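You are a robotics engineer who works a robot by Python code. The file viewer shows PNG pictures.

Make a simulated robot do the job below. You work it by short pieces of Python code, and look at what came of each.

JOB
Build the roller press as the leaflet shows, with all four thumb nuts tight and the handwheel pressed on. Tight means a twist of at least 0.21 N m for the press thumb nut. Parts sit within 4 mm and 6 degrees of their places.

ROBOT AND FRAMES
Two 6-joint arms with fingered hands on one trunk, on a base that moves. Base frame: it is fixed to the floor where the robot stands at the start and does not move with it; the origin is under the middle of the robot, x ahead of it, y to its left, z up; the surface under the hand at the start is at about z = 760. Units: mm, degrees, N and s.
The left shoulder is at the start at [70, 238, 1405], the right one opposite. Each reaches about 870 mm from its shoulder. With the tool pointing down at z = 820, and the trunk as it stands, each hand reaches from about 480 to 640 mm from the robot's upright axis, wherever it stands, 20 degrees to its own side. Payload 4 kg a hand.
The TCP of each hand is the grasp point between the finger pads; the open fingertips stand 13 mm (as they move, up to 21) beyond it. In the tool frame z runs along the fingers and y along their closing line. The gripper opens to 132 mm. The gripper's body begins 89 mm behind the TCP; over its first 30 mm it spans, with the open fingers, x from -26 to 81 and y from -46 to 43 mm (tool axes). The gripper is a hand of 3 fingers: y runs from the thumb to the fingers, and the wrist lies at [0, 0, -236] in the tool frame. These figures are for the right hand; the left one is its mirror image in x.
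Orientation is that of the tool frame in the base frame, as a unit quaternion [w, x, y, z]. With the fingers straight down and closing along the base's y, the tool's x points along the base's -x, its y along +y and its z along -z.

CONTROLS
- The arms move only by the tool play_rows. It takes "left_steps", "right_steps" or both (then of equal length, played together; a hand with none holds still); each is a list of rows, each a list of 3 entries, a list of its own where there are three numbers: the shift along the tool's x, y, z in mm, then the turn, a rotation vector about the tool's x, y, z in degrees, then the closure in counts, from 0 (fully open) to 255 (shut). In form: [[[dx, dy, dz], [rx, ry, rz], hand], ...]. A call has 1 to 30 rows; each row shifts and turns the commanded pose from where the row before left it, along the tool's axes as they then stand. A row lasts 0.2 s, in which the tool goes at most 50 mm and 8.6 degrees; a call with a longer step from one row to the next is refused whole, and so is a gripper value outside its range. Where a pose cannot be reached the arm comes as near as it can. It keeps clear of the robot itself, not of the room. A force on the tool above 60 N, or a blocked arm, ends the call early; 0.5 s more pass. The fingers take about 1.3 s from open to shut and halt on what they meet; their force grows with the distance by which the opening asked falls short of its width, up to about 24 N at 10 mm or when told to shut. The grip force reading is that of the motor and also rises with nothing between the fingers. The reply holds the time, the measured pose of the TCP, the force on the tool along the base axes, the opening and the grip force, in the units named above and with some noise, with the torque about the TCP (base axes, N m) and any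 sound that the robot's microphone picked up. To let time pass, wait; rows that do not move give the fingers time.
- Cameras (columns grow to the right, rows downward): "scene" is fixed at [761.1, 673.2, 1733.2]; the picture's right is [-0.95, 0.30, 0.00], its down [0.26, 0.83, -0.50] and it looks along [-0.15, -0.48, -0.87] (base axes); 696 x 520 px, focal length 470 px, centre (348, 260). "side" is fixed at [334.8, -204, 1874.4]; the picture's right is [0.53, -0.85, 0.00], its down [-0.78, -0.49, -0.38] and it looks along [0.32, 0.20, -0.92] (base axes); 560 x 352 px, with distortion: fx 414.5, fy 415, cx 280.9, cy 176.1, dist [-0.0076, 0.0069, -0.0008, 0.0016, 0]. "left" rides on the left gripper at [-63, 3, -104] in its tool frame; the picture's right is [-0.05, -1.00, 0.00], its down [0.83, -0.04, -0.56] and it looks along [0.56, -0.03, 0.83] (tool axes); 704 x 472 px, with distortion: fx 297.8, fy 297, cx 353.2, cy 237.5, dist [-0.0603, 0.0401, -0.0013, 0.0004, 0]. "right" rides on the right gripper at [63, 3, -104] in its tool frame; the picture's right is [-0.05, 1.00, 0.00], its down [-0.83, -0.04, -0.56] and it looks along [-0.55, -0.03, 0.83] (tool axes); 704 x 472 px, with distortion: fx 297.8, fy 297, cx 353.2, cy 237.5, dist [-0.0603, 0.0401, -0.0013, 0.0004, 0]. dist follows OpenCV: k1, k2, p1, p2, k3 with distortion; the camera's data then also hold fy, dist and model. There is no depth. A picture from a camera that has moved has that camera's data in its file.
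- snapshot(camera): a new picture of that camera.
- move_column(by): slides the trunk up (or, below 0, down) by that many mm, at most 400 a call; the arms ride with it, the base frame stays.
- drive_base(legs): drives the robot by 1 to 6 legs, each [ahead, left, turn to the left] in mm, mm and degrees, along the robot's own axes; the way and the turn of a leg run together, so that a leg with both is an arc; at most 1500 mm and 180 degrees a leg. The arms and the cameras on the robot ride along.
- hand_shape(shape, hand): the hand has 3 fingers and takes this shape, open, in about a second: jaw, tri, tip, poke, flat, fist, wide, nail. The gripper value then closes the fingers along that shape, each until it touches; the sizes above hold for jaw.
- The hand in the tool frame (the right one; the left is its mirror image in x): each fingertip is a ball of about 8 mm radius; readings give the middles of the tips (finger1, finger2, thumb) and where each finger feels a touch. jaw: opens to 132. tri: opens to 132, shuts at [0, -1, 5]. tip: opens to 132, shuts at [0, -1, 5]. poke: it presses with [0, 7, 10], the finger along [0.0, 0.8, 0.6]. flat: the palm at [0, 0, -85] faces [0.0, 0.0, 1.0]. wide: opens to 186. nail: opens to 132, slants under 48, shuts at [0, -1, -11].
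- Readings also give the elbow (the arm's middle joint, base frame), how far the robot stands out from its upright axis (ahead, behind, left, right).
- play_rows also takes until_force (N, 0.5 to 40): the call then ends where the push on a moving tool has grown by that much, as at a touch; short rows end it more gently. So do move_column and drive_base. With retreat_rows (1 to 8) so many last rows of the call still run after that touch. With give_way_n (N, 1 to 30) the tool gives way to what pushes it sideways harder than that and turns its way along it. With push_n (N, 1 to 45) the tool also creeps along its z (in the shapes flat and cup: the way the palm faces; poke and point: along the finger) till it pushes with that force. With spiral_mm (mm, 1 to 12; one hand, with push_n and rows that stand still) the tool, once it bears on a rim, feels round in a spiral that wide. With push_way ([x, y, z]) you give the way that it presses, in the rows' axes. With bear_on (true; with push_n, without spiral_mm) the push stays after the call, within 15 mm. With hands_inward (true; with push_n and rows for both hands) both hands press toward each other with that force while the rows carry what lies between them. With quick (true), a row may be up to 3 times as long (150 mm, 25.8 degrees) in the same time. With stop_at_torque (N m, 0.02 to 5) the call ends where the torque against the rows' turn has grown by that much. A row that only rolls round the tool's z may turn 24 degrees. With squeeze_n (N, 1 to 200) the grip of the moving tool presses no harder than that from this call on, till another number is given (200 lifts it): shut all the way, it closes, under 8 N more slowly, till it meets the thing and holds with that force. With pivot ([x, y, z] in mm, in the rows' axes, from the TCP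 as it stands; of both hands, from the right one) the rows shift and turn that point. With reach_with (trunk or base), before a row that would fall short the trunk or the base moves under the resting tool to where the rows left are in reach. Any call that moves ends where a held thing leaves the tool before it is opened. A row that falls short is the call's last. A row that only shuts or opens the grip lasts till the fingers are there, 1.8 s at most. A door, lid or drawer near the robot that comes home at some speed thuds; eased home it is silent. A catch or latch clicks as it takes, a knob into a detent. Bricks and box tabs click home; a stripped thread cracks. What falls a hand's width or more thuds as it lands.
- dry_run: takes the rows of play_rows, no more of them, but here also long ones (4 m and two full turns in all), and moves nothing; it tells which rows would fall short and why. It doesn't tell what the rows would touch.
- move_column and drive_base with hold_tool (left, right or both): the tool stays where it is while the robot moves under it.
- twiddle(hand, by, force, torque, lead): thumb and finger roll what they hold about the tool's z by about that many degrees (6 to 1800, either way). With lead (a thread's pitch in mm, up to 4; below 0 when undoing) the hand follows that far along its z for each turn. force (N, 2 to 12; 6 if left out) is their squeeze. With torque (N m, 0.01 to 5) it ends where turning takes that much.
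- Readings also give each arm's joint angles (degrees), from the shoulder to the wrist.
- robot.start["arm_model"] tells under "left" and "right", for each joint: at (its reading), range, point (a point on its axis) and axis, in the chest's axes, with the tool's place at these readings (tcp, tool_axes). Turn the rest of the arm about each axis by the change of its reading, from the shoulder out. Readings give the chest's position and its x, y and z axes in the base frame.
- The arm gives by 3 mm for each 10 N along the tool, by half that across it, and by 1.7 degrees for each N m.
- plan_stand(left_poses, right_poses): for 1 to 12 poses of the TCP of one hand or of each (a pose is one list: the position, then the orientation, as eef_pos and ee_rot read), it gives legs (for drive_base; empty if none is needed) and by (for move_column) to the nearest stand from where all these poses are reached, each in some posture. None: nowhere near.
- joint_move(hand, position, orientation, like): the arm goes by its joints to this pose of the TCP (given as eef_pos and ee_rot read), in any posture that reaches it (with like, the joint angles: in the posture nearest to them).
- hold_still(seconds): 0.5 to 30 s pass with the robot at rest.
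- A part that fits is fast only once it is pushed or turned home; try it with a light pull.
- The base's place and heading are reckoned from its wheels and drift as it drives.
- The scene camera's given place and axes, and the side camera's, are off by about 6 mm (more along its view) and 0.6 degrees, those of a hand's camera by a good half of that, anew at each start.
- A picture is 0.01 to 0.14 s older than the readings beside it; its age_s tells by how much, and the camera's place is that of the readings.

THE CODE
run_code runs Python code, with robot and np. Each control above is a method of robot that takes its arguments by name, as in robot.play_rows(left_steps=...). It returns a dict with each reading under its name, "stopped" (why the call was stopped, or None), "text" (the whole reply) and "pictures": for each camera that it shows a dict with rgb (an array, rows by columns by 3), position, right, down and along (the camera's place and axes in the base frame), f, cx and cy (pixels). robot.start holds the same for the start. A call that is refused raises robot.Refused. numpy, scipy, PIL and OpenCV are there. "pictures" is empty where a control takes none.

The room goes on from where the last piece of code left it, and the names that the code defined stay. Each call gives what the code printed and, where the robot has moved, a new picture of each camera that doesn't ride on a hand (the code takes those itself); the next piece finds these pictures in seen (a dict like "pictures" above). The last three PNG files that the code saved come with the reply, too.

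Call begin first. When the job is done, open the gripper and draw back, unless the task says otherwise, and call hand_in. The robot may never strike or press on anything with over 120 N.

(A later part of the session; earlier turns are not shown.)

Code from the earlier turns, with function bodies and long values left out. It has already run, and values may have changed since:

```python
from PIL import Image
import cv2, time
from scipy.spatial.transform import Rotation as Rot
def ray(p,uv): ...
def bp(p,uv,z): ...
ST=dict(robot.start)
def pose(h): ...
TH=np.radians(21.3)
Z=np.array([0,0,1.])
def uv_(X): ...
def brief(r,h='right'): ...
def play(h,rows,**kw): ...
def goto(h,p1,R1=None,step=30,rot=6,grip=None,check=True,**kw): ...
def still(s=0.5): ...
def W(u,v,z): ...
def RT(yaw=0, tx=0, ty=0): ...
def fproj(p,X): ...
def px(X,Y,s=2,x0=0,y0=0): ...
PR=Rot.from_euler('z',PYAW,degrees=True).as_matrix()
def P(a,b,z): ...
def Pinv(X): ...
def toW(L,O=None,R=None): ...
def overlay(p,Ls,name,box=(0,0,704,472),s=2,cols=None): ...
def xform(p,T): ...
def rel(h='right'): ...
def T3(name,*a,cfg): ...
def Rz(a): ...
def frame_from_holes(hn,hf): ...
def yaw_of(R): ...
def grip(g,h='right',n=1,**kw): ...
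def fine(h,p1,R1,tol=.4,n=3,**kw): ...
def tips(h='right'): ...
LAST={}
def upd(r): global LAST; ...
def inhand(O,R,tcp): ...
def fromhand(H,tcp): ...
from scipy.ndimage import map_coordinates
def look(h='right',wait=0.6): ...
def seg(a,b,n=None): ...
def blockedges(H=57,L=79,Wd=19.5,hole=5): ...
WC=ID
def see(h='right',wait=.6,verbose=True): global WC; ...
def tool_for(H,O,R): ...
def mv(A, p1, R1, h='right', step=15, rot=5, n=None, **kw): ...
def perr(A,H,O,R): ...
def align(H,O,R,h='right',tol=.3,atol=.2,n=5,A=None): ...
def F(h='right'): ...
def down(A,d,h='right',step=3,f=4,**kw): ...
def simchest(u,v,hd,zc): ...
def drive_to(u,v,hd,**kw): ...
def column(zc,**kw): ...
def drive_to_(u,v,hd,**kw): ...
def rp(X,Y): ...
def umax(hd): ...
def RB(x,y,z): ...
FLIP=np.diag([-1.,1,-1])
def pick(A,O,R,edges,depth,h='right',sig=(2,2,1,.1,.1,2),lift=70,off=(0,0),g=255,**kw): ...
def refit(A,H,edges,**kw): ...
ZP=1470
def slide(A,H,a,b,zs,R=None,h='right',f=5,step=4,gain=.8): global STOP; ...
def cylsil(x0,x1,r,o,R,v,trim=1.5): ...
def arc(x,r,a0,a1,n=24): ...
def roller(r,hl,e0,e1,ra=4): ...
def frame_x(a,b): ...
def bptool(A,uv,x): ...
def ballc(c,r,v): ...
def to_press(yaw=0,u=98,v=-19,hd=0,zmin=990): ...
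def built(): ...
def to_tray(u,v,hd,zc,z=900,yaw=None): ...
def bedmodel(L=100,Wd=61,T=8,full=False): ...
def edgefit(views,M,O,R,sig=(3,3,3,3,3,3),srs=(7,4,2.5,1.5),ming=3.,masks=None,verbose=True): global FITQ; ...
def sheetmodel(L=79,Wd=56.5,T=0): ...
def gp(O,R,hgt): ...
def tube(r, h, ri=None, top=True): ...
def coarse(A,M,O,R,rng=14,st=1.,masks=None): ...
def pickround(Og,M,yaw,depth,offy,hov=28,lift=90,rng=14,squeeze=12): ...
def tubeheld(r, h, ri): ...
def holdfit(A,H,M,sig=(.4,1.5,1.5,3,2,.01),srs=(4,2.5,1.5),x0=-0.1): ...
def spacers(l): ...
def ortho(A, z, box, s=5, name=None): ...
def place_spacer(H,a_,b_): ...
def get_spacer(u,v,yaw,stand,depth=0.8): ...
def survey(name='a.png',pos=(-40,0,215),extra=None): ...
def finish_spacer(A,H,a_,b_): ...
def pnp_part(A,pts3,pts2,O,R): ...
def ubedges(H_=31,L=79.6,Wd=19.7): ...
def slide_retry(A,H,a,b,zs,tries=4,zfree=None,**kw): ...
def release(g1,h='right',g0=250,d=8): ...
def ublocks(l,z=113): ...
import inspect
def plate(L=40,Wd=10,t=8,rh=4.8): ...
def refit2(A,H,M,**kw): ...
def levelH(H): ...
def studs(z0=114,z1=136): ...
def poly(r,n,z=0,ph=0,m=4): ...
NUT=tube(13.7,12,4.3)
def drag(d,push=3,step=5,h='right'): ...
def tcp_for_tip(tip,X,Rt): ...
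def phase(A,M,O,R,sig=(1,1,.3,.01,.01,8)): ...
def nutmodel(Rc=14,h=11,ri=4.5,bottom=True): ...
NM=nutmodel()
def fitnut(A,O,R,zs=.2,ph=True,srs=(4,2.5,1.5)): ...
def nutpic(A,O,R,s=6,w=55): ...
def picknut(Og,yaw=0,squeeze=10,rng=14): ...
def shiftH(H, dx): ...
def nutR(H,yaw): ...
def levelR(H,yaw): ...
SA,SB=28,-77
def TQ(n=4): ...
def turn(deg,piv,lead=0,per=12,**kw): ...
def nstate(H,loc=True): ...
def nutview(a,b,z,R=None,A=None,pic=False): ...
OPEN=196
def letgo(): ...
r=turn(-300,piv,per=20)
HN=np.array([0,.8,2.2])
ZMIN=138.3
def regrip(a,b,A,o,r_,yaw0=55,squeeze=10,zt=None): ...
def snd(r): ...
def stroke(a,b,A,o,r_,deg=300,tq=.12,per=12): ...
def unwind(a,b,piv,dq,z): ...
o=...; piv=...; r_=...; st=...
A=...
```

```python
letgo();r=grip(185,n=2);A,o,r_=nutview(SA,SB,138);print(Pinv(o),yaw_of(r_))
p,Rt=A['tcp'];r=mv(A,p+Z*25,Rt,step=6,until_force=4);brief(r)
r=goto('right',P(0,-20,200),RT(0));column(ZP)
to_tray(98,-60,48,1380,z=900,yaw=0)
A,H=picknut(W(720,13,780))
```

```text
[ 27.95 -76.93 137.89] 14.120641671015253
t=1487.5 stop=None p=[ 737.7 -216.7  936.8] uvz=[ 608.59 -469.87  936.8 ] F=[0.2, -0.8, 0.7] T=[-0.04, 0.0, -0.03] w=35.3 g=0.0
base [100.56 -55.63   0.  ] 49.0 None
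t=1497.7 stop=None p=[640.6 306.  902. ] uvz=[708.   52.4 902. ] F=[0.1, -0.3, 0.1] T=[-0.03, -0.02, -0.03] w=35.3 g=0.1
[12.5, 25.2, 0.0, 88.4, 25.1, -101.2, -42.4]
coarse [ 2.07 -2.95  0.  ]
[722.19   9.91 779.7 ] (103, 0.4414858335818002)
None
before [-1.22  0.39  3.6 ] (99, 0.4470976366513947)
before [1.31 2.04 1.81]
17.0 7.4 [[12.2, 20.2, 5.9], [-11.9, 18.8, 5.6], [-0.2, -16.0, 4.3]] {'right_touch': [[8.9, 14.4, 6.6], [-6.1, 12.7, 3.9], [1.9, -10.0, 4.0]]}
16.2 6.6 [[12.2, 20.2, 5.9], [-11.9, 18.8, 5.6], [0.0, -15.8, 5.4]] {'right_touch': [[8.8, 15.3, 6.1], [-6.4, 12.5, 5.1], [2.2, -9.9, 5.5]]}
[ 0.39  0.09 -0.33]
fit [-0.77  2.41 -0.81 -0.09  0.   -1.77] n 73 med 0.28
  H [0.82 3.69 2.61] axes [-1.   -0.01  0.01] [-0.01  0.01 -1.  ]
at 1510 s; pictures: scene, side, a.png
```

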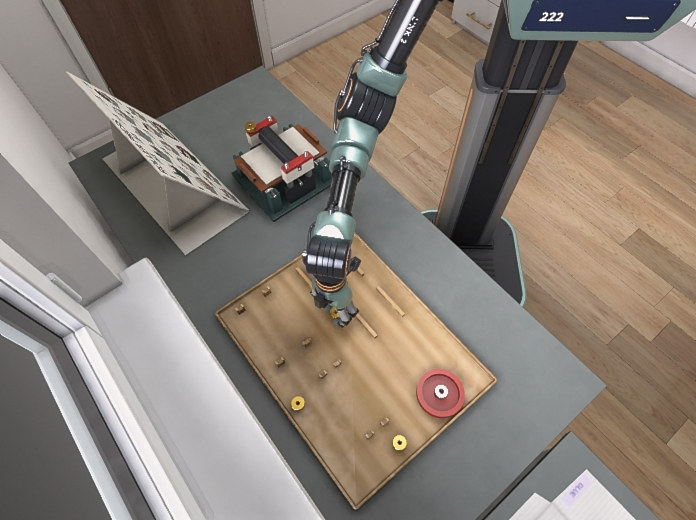

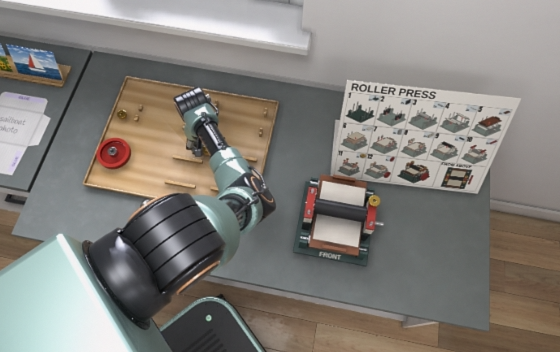

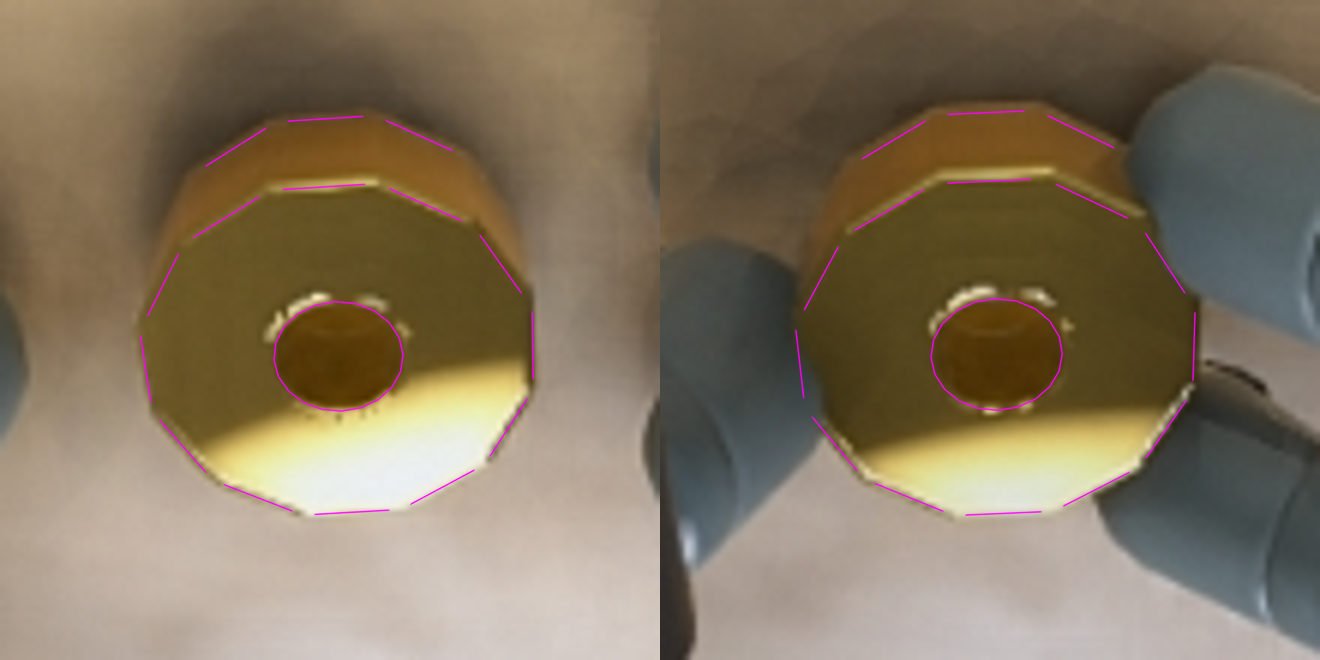

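```python
def touchcentre(n=5):
    T=[]
    for i in range(n):
        r=still(.5);t=LAST['right_touch']
        if all(x is not None for x in t): T.append(np.array(t))
    T=np.mean(T,0)[:,:2];Am=2*(T[1:]-T[0]);c=np.linalg.solve(Am,(T[1:]**2).sum(1)-(T[0]**2).sum());return c,np.linalg.norm(T[0]-c)
def nutinhand(A,H):
    c,rad=touchcentre();print('touch centre',c,rad)
    H=shiftH(H,c[0]-.3-H[0][0]);return refit2(A,H,NM,sig=(.25,1,1,.3,.3,4),srs=(2.5,1.5,1.5),ming=2)
H=nutinhand(A,H)
NZ=781.3
def bring(H,a,b):
    p,Rt=pose('right');r=goto('right',[p[0],p[1],max(p[2],880)],Rt,step=20)
    to_press(yaw=0);column(1460);tips()
    Rn=levelR(H,0);r=goto('right',*tool_for(H,P(a,b,175),Rn),step=20);A=see()
    Rn=levelR(H,58);r=mv(A,*tool_for(H,P(a,b,160),Rn),rot=8);A=see();print(ST['right_joint angles'])
    H=refit2(A,H,NM,sig=(.2,1,.2,.3,.3,4),srs=(2.5,1.5),ming=2);Rn=levelR(H,58)
    A=align(H,P(a,b,154),Rn,A=A,n=3,tol=.45,atol=.35)
    A=slide(A,H,a,b,[151,147,144,139],R=Rn,f=2.5,step=1)
    print(Pinv(fromhand(H,A['tcp'])[0]))
    Image.fromarray(nutpic(A,*fromhand(H,A['tcp']),s=7,w=70)).save('a.png');return A,H
SA,SB=-28,77
A,H=bring(H,SA,SB)
```

```text
touch centre [2.19 3.35] 13.450460656229886
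fit [ 0.01  0.11 -0.36 -0.01  0.16 -0.6 ] n 97 med 0.35
  H [1.89 3.79 1.14] axes [-1.   -0.02  0.01] [-0.01  0.01 -1.  ]
base [103.65 -17.98   0.  ] -0.7 None
t=1520.9 stop=None p=[ 680.5 -178.4  990.2] uvz=[ 569.21 -413.41  990.2 ] F=[0.0, 0.2, -0.8] T=[0.03, -0.01, 0.02] w=16.8 g=7.1
   right_touch [[8.5, 14.1, 5.3], [-7.1, 12.0, 4.8], [1.7, -10.9, 4.9]]
[11.8, 25.2, 0.0, 89.1, 25.1, -100.8, -90.1]
16.8 7.2 [[11.9, 18.8, 5.5], [-11.9, 16.5, 5.5], [-0.6, -17.3, 5.0]] {'right_touch': [[8.6, 12.8, 5.8], [-7.7, 12.3, 4.8], [2.1, -11.4, 4.8]]}
locate n 74 med 0.05 shift at tcp [ 4.08  1.45 -0.12] rot [-0.05  0.09  0.63]
locate n 11 med 0.05 shift at tcp [4.15 0.69 0.03] rot [ 0.   -0.01  0.69]
[7.7, 9.5, 0.0, 90.7, 9.9, -98.4, -147.3]
fit [-0.01 -0.62  0.02  0.04 -0.07  1.08] n 86 med 0.38
  H [1.91 3.17 1.12] axes [-1.   -0.    0.01] [-0.01  0.01 -1.  ]
  err [-0.57 -0.43  5.29] [-0.1   0.12 -0.35]
  err [0.18 0.09 1.45] [-0.12  0.12  0.18]
  err [ 0.04  0.98 -0.45] [ 0.22 -0.09  0.14]
z 151  F [ 0.15  0.16 -0.42] err [ 0.29 -0.44 -0.32] [ 0.24 -0.09  0.2 ]
z 147  F [-0.41 -0.04 -0.13] err [-1.18 -0.6   0.34] [-0.16 -0.06 -0.01]
z 144  F [-0.18  0.52 -0.5 ] err [-0.22 -0.55 -0.01] [-0.16 -0.09 -0.04]
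z 139 STOP [-1.6   0.31  0.8 ] F [-1.83 -0.12  0.85] err [-0.21 -0.04  2.63] [-0.18 -0.1  -0.02]
[-28.21  76.96 141.63]
at 1536 s; pictures: scene, side, a.png
```

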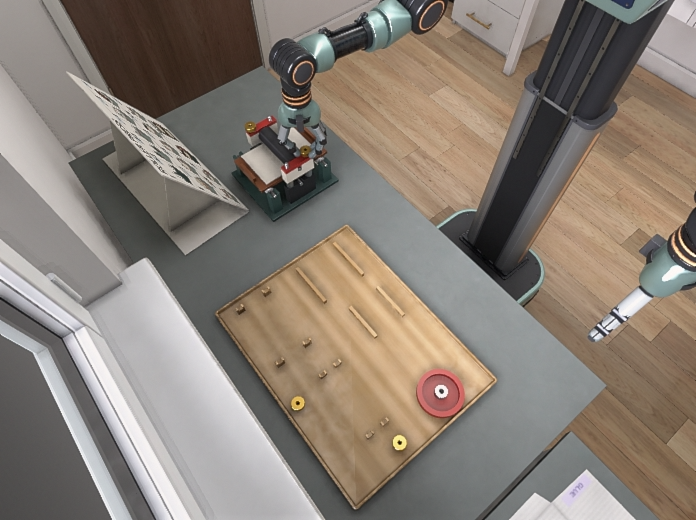

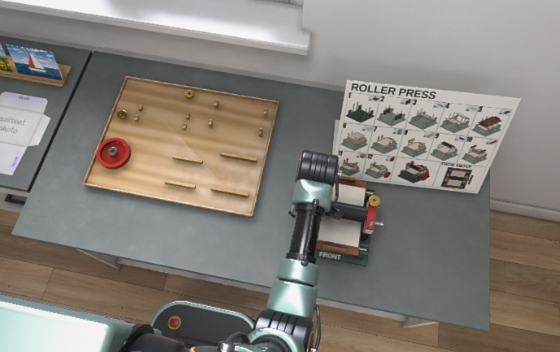

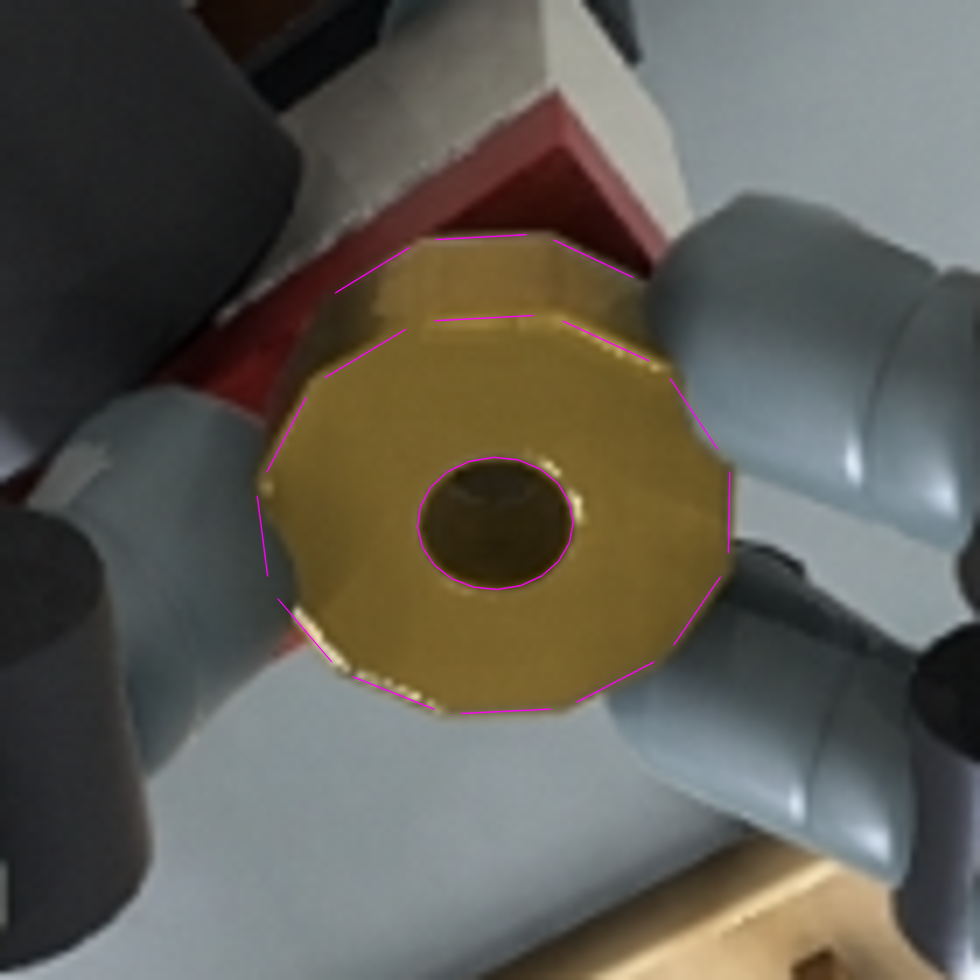

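```python
def startnut(A,H,a,b):
    piv=H[0]+[0,0,6];q0=ST['right_joint angles'][6]
    for i in range(2):
        r=turn(150,piv,push_n=2,stop_at_torque=.15);print(r['stopped'],snd(r));A=nstate(H,i==0)
        if r['stopped']: raise Exception('stopped')
    r=play('right',[[[0,0,-.4],[0,0,0],255]]*7,until_force=3.5);still(.6);f=F();print('pull',r['stopped'] is not None,f)
    dq=ST['right_joint angles'][6]-q0
    r=play('right',[[[0,0,.6],[0,0,0],255]]*3)
    return piv,dq,f[2]<-1.5
def stroke(a,b,A,o,r_,deg=300,tq=.12,per=12,yaw0=45):
    h,y=regrip(a,b,A,o,r_,yaw0=yaw0);piv=h+[0,0,6]
    q0=ST['right_joint angles'][6];f0=np.array(ST['right_wrist_force'])@PR;deg=min(deg,30*int((167-q0)/30))
    r=turn(deg,piv,lead=1.25,per=per,stop_at_torque=tq);dq=ST['right_joint angles'][6]-q0;st=r['stopped']
    print(f"h {h} F0 {f0} turned {dq:.0f} F {np.array(ST['right_wrist_force'])@PR} T {np.array(ST['right_ft_torque'])@PR} g {ST['right_grip_force']} {'STOP '+st[:70] if st else ''} {snd(r)}")
    return piv,dq,st
def rundown(a,b,piv,dq,z,n=7):
    A,o,r_=unwind(a,b,piv,dq,z)
    for i in range(n):
        z0=Pinv(o)[2];piv,dq,st=stroke(a,b,A,o,r_,per=12 if z0>139.6 else 8,tq=.11)
        A,o,r_=unwind(a,b,piv,dq,z0-dq/360*1.25)
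        if st or z0-Pinv(o)[2]<.3: break
    Image.fromarray(nutpic(A,o,r_,s=7,w=70)).save('a.png');return A,o,r_
piv,dq,ok=startnut(A,H,SA,SB)
if ok: A,o,r_=rundown(SA,SB,piv,dq,141.3)
```

```text
None {}
nut [-27.77  76.1  141.28] yaw -92.8 q7 2.7 F [-0.09 -2.89  0.49] T [0.01 0.01 0.  ] w 16.9 9.9
None {}
nut [-30.54  78.76 141.25] yaw 117.4 q7 152.4 F [-2.83  0.71 -0.03] T [-0.04  0.03 -0.01] w 17.4 9.9
pull True [-3.13  1.   -1.01]
at 1547 s; pictures: scene, side
```

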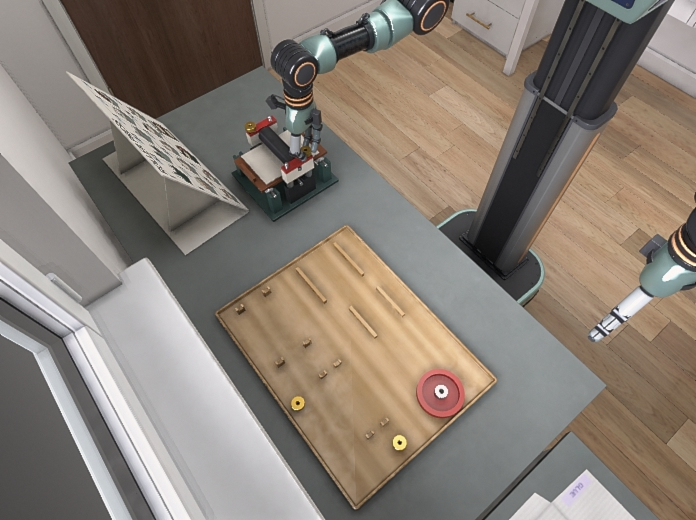

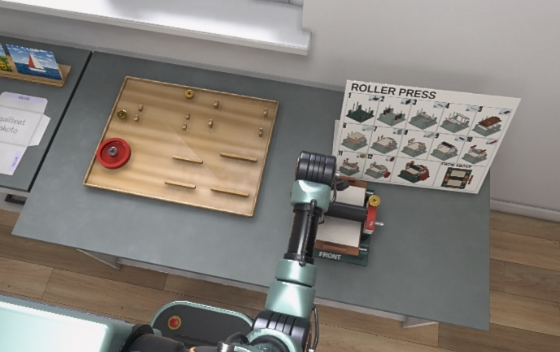

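```python
A,o,r_=rundown(SA,SB,piv,dq,141.3)
```

```text
nut z 139.82 yaw 17.6 (93, 0.4884913495169778)
h [0.31 0.48 1.59] F0 [-0.87  0.24  0.2 ] turned 300 F [-0.74 -0.78  0.1 ] T [-0.   -0.01  0.03] g 7.0  {}
   nut z 139.87 yaw 9.6 (89, 0.41767873352862983)
at 1571 s; pictures: scene, side, a.png
```

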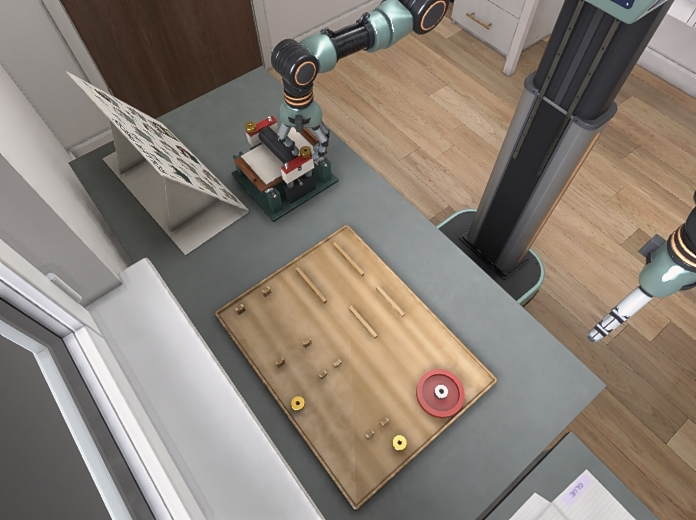

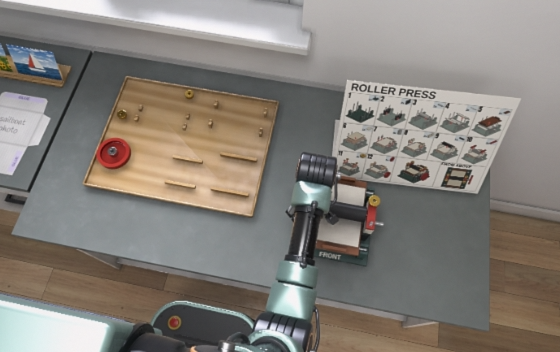

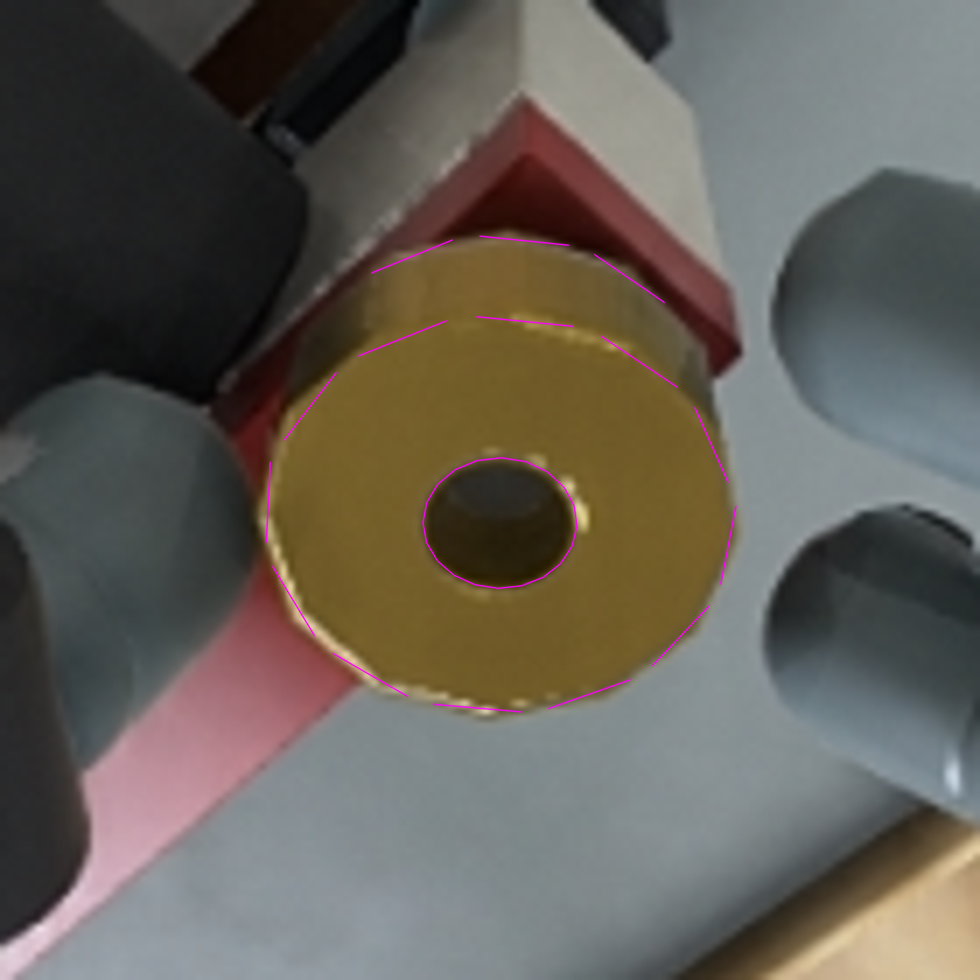

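```python
def edgescore(A,L):
    g=cv2.GaussianBlur(A['rgb'].astype(np.float32),(0,0),.6);s=0
    for l in L:
        uv=fproj(A,l);t=np.gradient(uv,axis=0);t/=np.linalg.norm(t,axis=1)[:,None]+1e-9;n=np.c_[-t[:,1],t[:,0]]
        f=lambda p:np.stack([map_coordinates(g[...,c],[p[:,1],p[:,0]],order=1,mode='nearest') for c in range(3)],-1)
        s+=np.sqrt(np.linalg.norm(f(uv+.6*n)-f(uv-.6*n),axis=1)).mean()
    return s/len(L)
def phase(A,M,O,R,sig=(1,1,.3,.01,.01,8)):
    best=None
    for a in range(0,30,5):
        o,r_=edgefit(A,M,O,R@Rz(a),sig=tuple(sig[:5])+(2,),srs=(2.5,1.5),verbose=False);s=-edgescore(A,toW(M(o,r_,A),o,r_))
        if best is None or s<best[0]: best=(s,o,r_)
    return best[1],best[2]
def rundown(a,b,A,o,r_,n=6,yaw0=45):
    ims=[]
    for i in range(n):
        z0=Pinv(o)[2];piv,dq,st=stroke(a,b,A,o,r_,per=12 if z0>139.8 else 8,tq=.11,yaw0=yaw0)
        A,o,r_=unwind(a,b,piv,dq,max(138,z0-dq/360*1.25));ims.append(nutpic(A,o,r_,s=4,w=45))
        if st: break
    Image.fromarray(np.hstack(ims)).save('a.png');return A,o,r_
A,o,r_=nutview(SA,SB,140);print(Pinv(o),yaw_of(r_),FITQ)
A,o,r_=rundown(SA,SB,A,o,r_,n=5,yaw0=35)
```

```text
[-28.06  76.97 139.95] 26.91960735856154 (99, 0.5474217297217189)
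h [0.11 0.6  2.19] F0 [-0.54  1.08  0.5 ] turned 270 F [-2.62 -1.97  0.3 ] T [-0.02 -0.01  0.02] g 9.4  {}
   nut z 139.96 yaw 1.7 (104, 0.25051541938159433)
h [0.53 1.64 2.35] F0 [0.78 0.87 0.3 ] turned 270 F [-1.34 -0.65  0.3 ] T [0.01 0.03 0.01] g 6.7  {}
   nut z 138.71 yaw 5.1 (104, 0.2571096146687821)
h [-0.08  1.06  1.82] F0 [ 1.56 -0.95 -0.3 ] turned 270 F [-0.91  1.76 -0.8 ] T [-0.01  0.03  0.03] g 9.9  {}
   nut z 138.35 yaw 10.5 (102, 0.2569532741478475)
h [-0.43  0.45  2.3 ] F0 [ 1.41 -0.78 -0.1 ] turned 66 F [-0.43 -1.88 -0.7 ] T [-0.02 -0.02 -0.01] g 10.1 STOP stopped in row 9 (right hand): the torque grew by the amount asked; th {}
   nut z 138.21 yaw 10.6 (102, 0.24221986513771152)
at 1629 s; pictures: scene, side, a.png
```

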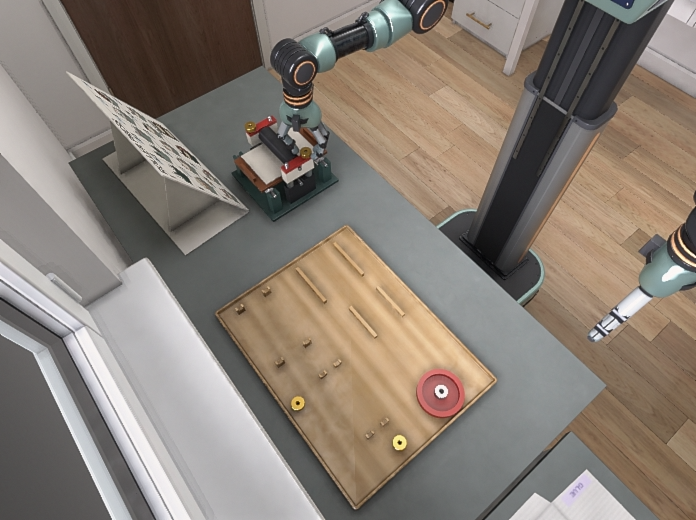

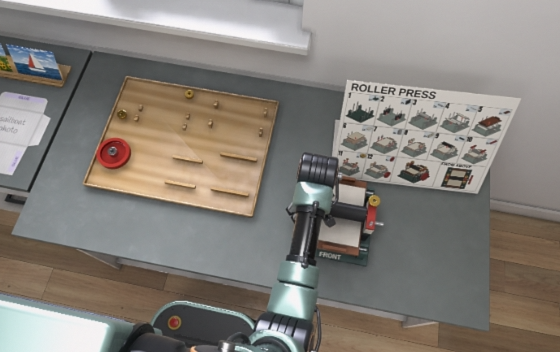

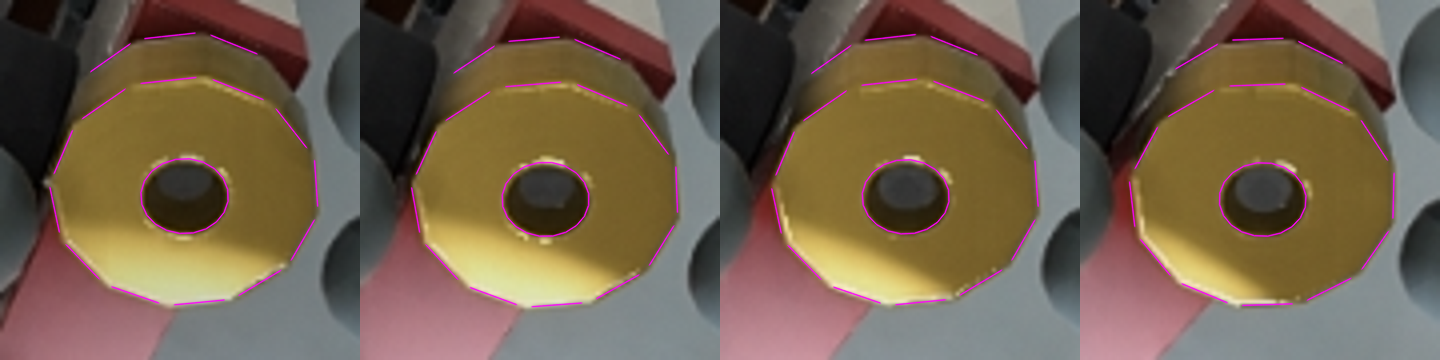

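```python
r=grip(185,n=2);A=see(verbose=False);p,Rt=A['tcp'];r=mv(A,p+Z*25,Rt,step=6,until_force=4);brief(r)
r=goto('right',P(0,0,200),RT(0));column(ZP)
to_tray(98,170,52,1360,z=900,yaw=0)
r=grip(0,n=2)
r=goto('right',W(800,300,840),RT(0),rot=8);A=look();print(ST['right_joint angles'])
ortho(A,780,(720,860,230,350),7,'a.png');Image.fromarray(A['rgb']).save('b.png')
```

```text
t=1632.3 stop=None p=[629.4 -94.  937.2] uvz=[ 552.26 -316.21  937.2 ] F=[0.1, 0.4, -0.2] T=[-0.05, -0.02, -0.02] w=34.3 g=0.1
base [ 95.82 170.33   0.  ] 51.8 None
t=1643.8 stop=None p=[538. 543. 900.] uvz=[698.5  310.48 900.  ] F=[-0.9, -0.4, 0.5] T=[0.03, 0.01, -0.02] w=34.3 g=0.0
[14.0, 25.3, 0.0, 90.3, 25.4, -104.3, -37.7]
[29.4, 26.2, 0.0, 53.7, 22.7, -86.1, -53.6]
at 1647 s; pictures: scene, side, a.png, b.png
```

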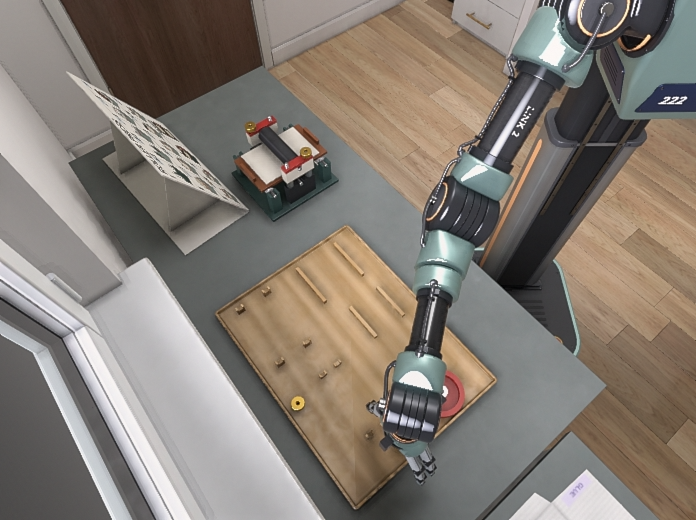

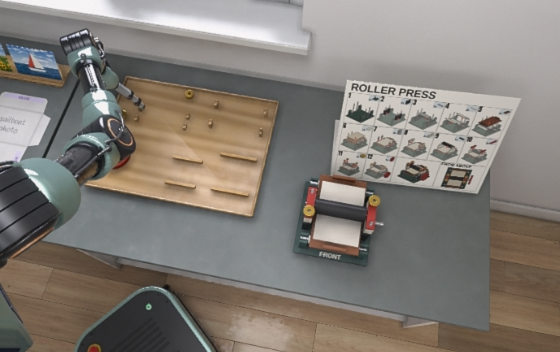

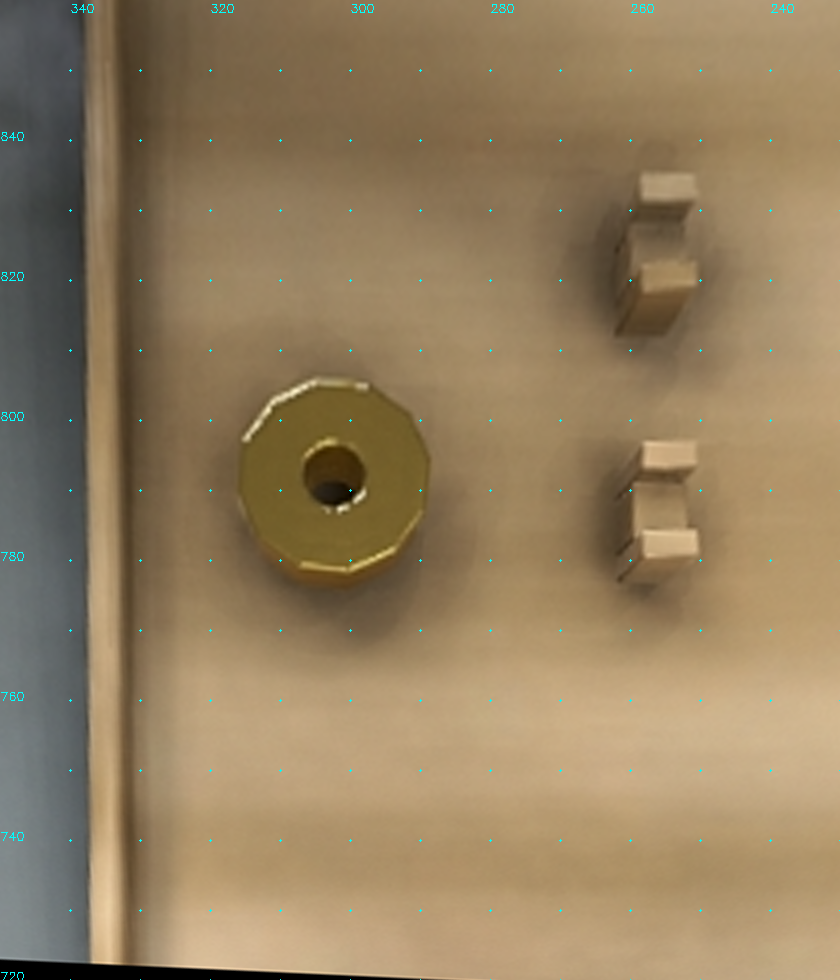

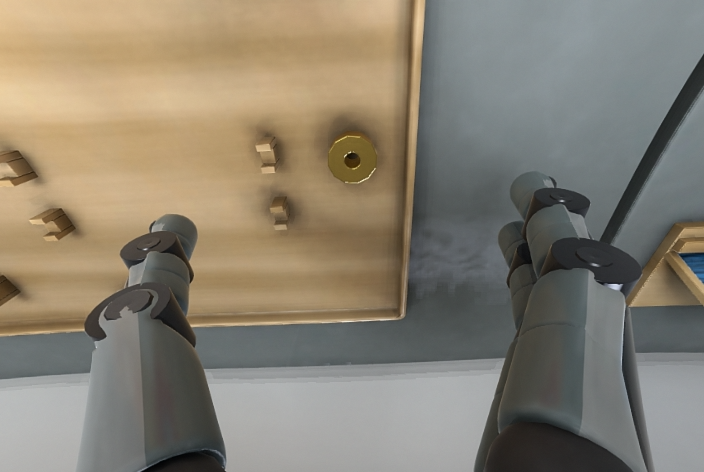

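```python
def picknut(Og,yaw=0,squeeze=10,rng=14,g0=175):
    Og=np.array(Og);Og[2]=NZ;R=Rz(np.degrees(TH)+yaw)
    r=grip(g0,n=2)
    r=goto('right',Og+Z*30,R@FLIP,rot=8);assert not r['stopped']
    A=look();O=coarse(A,NUT,Og,R,rng);O,R=fitnut(A,O,R);print(uv_(O),FITQ);assert FITQ[1]<.6
    y=(yaw_of(R)-yaw+15)%30-15+yaw;R=Rz(np.degrees(TH)+y);Rg=R@FLIP;print('yaw',y)
    r=mv(A,O-R[:,1]*1.2+Z*17,Rg,step=6);A=look();O[2]=NZ;O,R=fitnut(A,O,R,ph=False,srs=(5,3,1.5));Rg=R@FLIP
    r=mv(A,O-R[:,1]*1.2+Z*1.5,Rg,step=3,until_force=2.5);print(r['stopped'])
    for i in range(4):
        A=look();O[2]=NZ;O,R=fitnut(A,O,R,ph=False,srs=(5,3,1.5));h=inhand(O,R,A['tcp'])[0];print('before',h,FITQ)
        if abs(h[0])<.8 and h[2]<2.4: break
        p=A['tcp'][0];t=O-R[:,1]*1.2+Z*1.5;r=mv(A,p+.6*(t-p),R@FLIP,step=1.5,until_force=2.5)
    a=nutpic(A,O,R);assert h[2]<3
    r=grip(255,n=3,squeeze_n=squeeze);tips();A=look();H=inhand(O,R,A['tcp'])
    p,Rt=A['tcp'];r=mv(A,p+Z*7,Rt,step=2.5);still(1);A=look();tips();print(F())
    H=(np.array([H[0][0],1.3,H[0][2]]),H[1]);H=refit2(A,H,NM,sig=(.6,1.5,.6,.5,.5,4),srs=(4,2.5,1.5),ming=2)
    H=nutinhand(A,H)
    b=nutpic(A,*fromhand(H,A['tcp']));Image.fromarray(np.hstack([a,b])).save('a.png')
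    return A,H
A,H=picknut(W(792,302.5,780),yaw=-90,rng=6)
```

```text
coarse [-0.36 -0.93  0.  ]
[791.64 302.   781.14] (97, 0.4138414162539953)
yaw -94.16426934310418
None
before [-0.24  0.61  2.61] (104, 0.550120772550419)
before [0.47 1.65 0.83] (99, 0.4388348810178788)
21.1 10.4 [[12.5, 18.0, 4.5], [-12.3, 15.7, 4.9], [-0.8, -18.4, 3.1]] {'right_touch': [[10.2, 13.0, 4.7], [-9.2, 10.7, 4.9], [1.7, -12.3, 3.6]]}
20.1 10.1 [[12.5, 18.0, 4.5], [-12.3, 15.7, 4.9], [0.1, -18.1, 3.4]] {'right_touch': [[10.1, 11.7, 5.1], [-9.4, 11.0, 5.4], [1.9, -11.9, 4.7]]}
[ 0.04 -0.01 -0.63]
fit [ 0.02  0.87 -0.67 -0.05  0.08 -3.98] n 93 med 0.46
  H [0.5  2.17 1.49] axes [-1.   -0.04  0.  ] [-0. -0. -1.]
touch centre [1.08 1.78] 13.678176395817143
fit [ 0.17  0.12 -0.45 -0.06  0.03 -2.59] n 93 med 0.47
  H [0.6  2.29 1.47] axes [-1.   -0.09  0.  ] [-0.  0. -1.]
at 1666 s; pictures: scene, side, a.png
```

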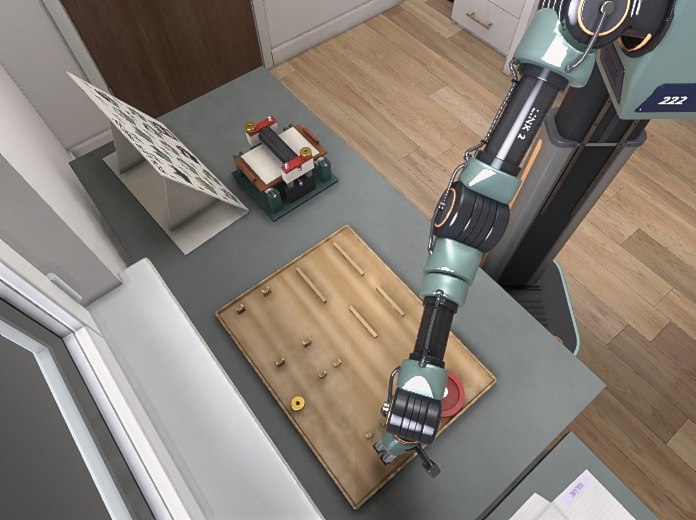

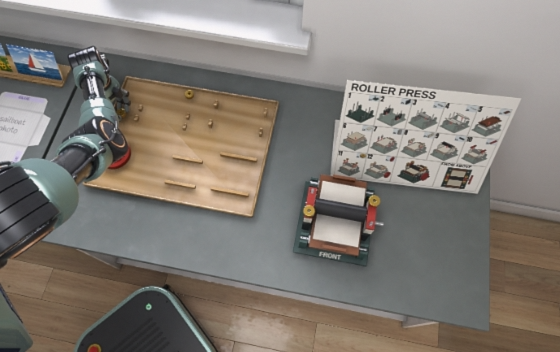

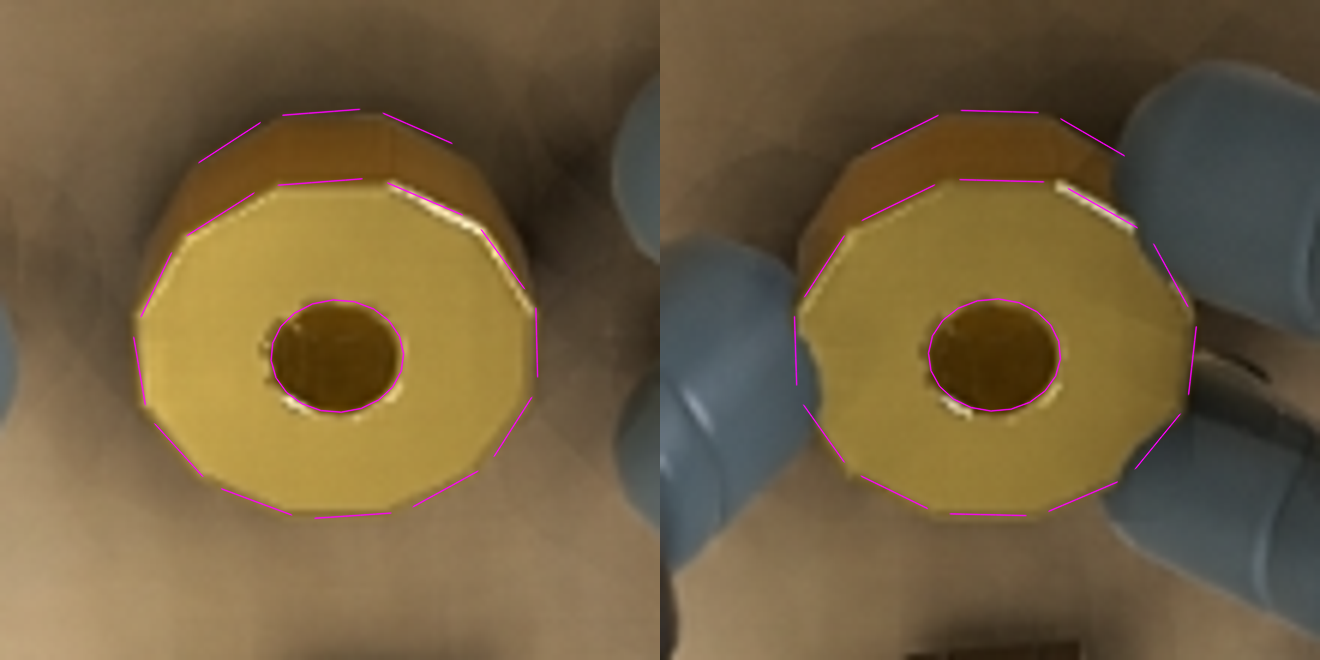

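```python
overlay(A,[],'a.png',(200,130,560,400),4)
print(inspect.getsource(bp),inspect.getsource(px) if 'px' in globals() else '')
```

```text
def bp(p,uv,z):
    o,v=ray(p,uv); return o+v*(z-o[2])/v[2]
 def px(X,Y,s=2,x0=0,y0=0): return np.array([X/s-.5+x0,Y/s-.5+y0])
at 1666 s; pictures: a.png
```

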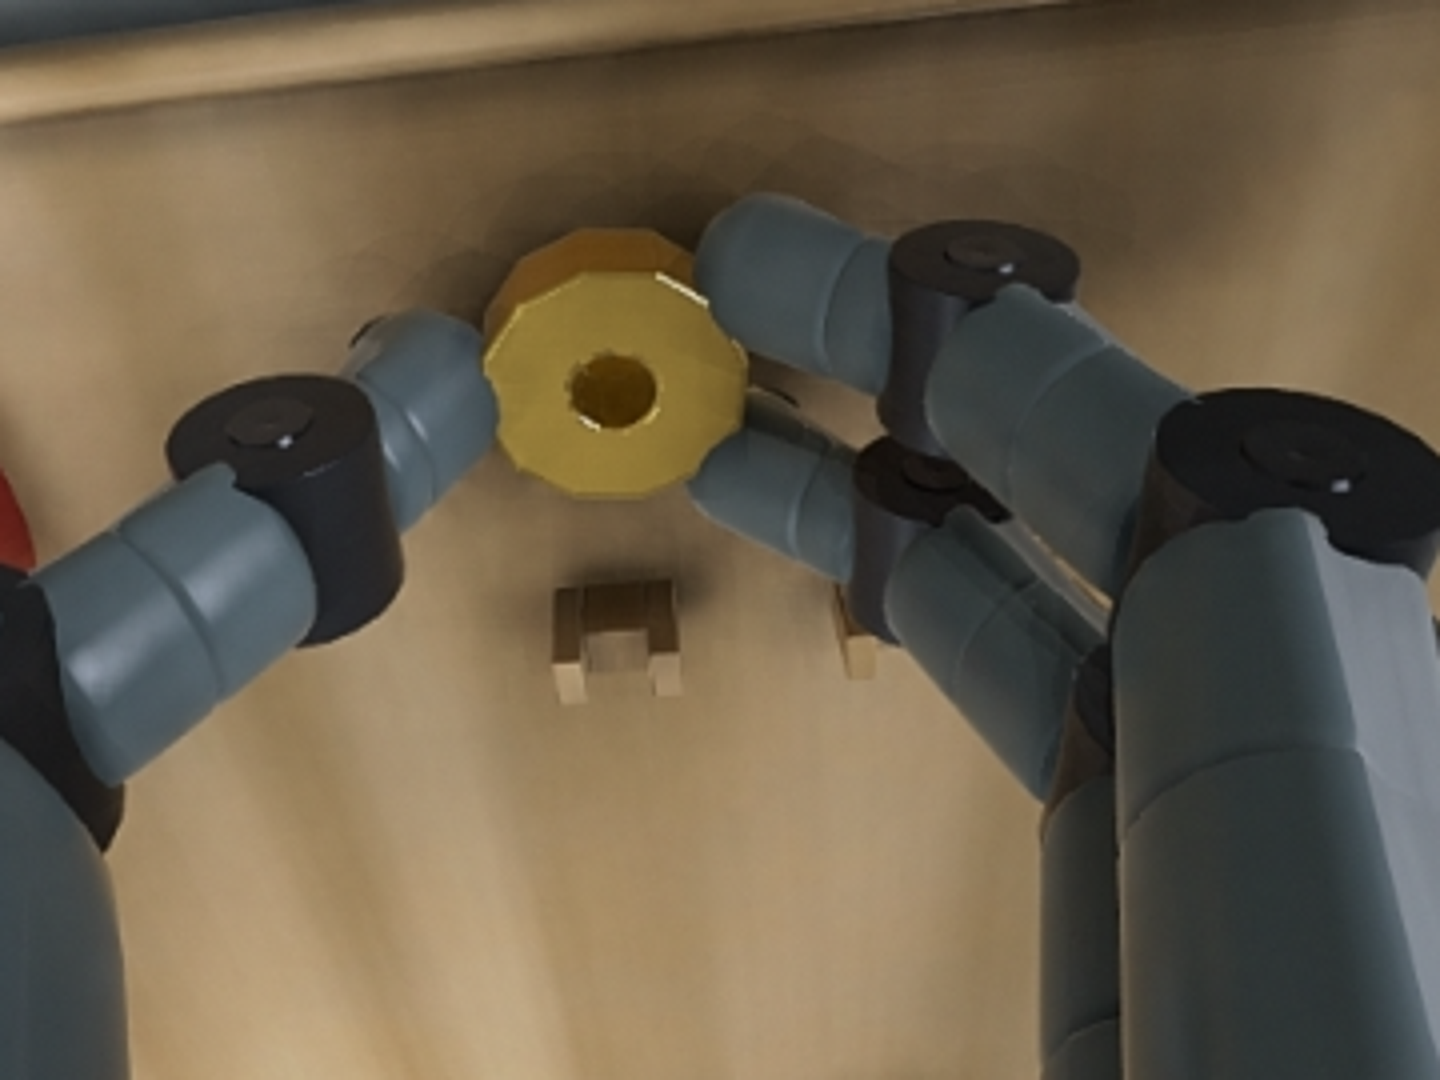

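```python
def tplane(A,X,Y,x,s=4,x0=200,y0=130):
    o,v=ray(A,px(X,Y,s,x0,y0));p,Rt=A['tcp'];o=Rt.T@(o-p);v=Rt.T@v;return o+v*(x-o[0])/v[0]
# two fingers' caps are 24 mm apart in x: solve the cap's x
for xc in(20,21,22,23):
    print(xc,'f1',tplane(A,983,258,xc),'f2',tplane(A,930,480,xc-24),'edge',tplane(A,890,265,xc),tplane(A,1080,268,xc),tplane(A,985,221,xc),'prox',tplane(A,1300,462,xc+1))
for xc in(9,10,11): print('th',tplane(A,268,432,xc),tplane(A,167,448,xc),tplane(A,372,415,xc))
```

```text
20 f1 [ 20.    34.01 -11.8 ] f2 [ -4.    32.17 -10.37] edge [ 20.    26.1  -12.29] [ 20.    41.29 -14.47] [20.   36.16 -4.42] prox [ 21.    44.87 -43.84]
21 f1 [ 21.    33.35 -13.82] f2 [ -3.    31.77 -11.71] edge [ 21.    25.62 -14.3 ] [ 21.    40.46 -16.44] [21.   35.45 -6.62] prox [ 22.    43.95 -45.18]
22 f1 [ 22.    32.69 -15.85] f2 [ -2.    31.37 -13.05] edge [ 22.    25.14 -16.32] [ 22.    39.64 -18.4 ] [22.   34.75 -8.81] prox [ 23.    43.03 -46.52]
23 f1 [ 23.    32.03 -17.88] f2 [ -1.    30.97 -14.38] edge [ 23.    24.66 -18.34] [ 23.    38.82 -20.37] [ 23.    34.04 -11.  ] prox [ 24.    42.1  -47.85]
th [  9.   -27.57 -16.4 ] [  9.   -35.98 -18.18] [  9.   -18.76 -14.45]
th [ 10.   -26.99 -17.94] [ 10.   -35.25 -19.69] [ 10.   -18.34 -16.03]
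th [ 11.   -26.4  -19.48] [ 11.   -34.52 -21.2 ] [ 11.   -17.91 -17.61]
at 1666 s; pictures: none, as the robot has not moved
```

```python
OPEN=199
def unwind(a,b,piv,dq,z,up=7):
    letgo();r=play('right',[[[0,0,-up/2],[0,0,0],OPEN]]*2);r=turn(-dq,piv,per=20)
    if r['stopped']: print('unwind',r['stopped'])
    A,o,r_=nutview(a,b,z);print('   nut z',Pinv(o)[2].round(2),'yaw',round(yaw_of(r_),1),FITQ);return A,o,r_
def regrip(a,b,A,o,r_,yaw0=55,squeeze=10,zt=None):
    y=(yaw_of(r_)-yaw0+15)%30-15+yaw0+1.5
    for i in range(4):
        Rg=RT(y);hz=HN[2] if zt is None else zt
        t=o-Rg@np.array([HN[0],HN[1],hz]);t[2]=max(t[2],P(0,0,ZMIN)[2])
        e=A['tcp'][1].T@(t-A['tcp'][0]);da=np.degrees(Rot.from_matrix(A['tcp'][1].T@Rg).as_rotvec())
        if np.abs(e[:2]).max()<.55 and abs(e[2])<.7 and abs(da[2])<2.5 and np.abs(da[:2]).max()<.6: break
        r=mv(A,t,Rg,step=2,rot=8,until_force=4)
        if r['stopped']: print('regrip stop',ST['right_wrist_force'],LAST.get('right_touch'))
        A=see(verbose=False)
    h=A['tcp'][1].T@(o-A['tcp'][0])
    r=grip(255,n=2,squeeze_n=squeeze)
    return h,y
SA,SB=28,77
A,H=bring(H,SA,SB)
```

```text
base [ 98.  -17.6   0. ] -0.5 None
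t=1677.5 stop=None p=[ 685.7 -168.   993. ] uvz=[ 577.83 -405.61  993.  ] F=[-0.5, 0.1, -1.8] T=[0.01, -0.04, -0.01] w=20.2 g=10.5
   right_touch [[10.4, 11.5, 4.0], [-9.0, 11.0, 4.5], [1.8, -13.2, 4.7]]
[13.0, 24.6, 0.0, 88.6, 24.5, -101.6, -90.4]
20.2 9.8 [[12.3, 17.3, 3.5], [-12.3, 15.7, 4.9], [0.1, -17.7, 3.6]] {'right_touch': [[10.6, 11.7, 4.1], [-9.1, 10.2, 5.1], [2.4, -12.5, 3.9]]}
locate n 58 med 0.04 shift at tcp [ 1.5  -2.1  -0.81] rot [0.02 0.04 0.26]
locate n 23 med 0.04 shift at tcp [ 3.05 -1.47  0.1 ] rot [-0.   -0.03  0.34]
[18.1, 8.1, 0.0, 77.8, 7.6, -95.8, -149.5]
fit [ 0.19 -0.86  0.1   0.03 -0.01 -0.23] n 88 med 0.33
  H [0.49 1.41 1.37] axes [-1.   -0.09  0.  ] [-0. -0. -1.]
  err [ 1.34 -3.04  6.4 ] [-0.29  0.04 -0.28]
  err [-0.23 -0.02  0.22] [ 0.08 -0.13  0.24]
z 151  F [-0.27  0.08 -0.48] err [-0.2   0.36  0.37] [ 0.02 -0.15 -0.26]
z 147  F [ 0.4   0.24 -0.81] err [-0.48 -0.13 -0.53] [ 0.02 -0.14  0.29]
z 144  F [-0.21 -0.02 -0.81] err [ 0.3  -0.24  0.6 ] [ 0.26  0.35 -0.24]
z 139 STOP [-0.78  0.74  0.2 ] F [-1.52  0.3   0.42] err [-0.13 -0.11  3.24] [-0.13  0.   -0.25]
[ 27.87  76.89 142.24]
at 1692 s; pictures: scene, side, a.png
```

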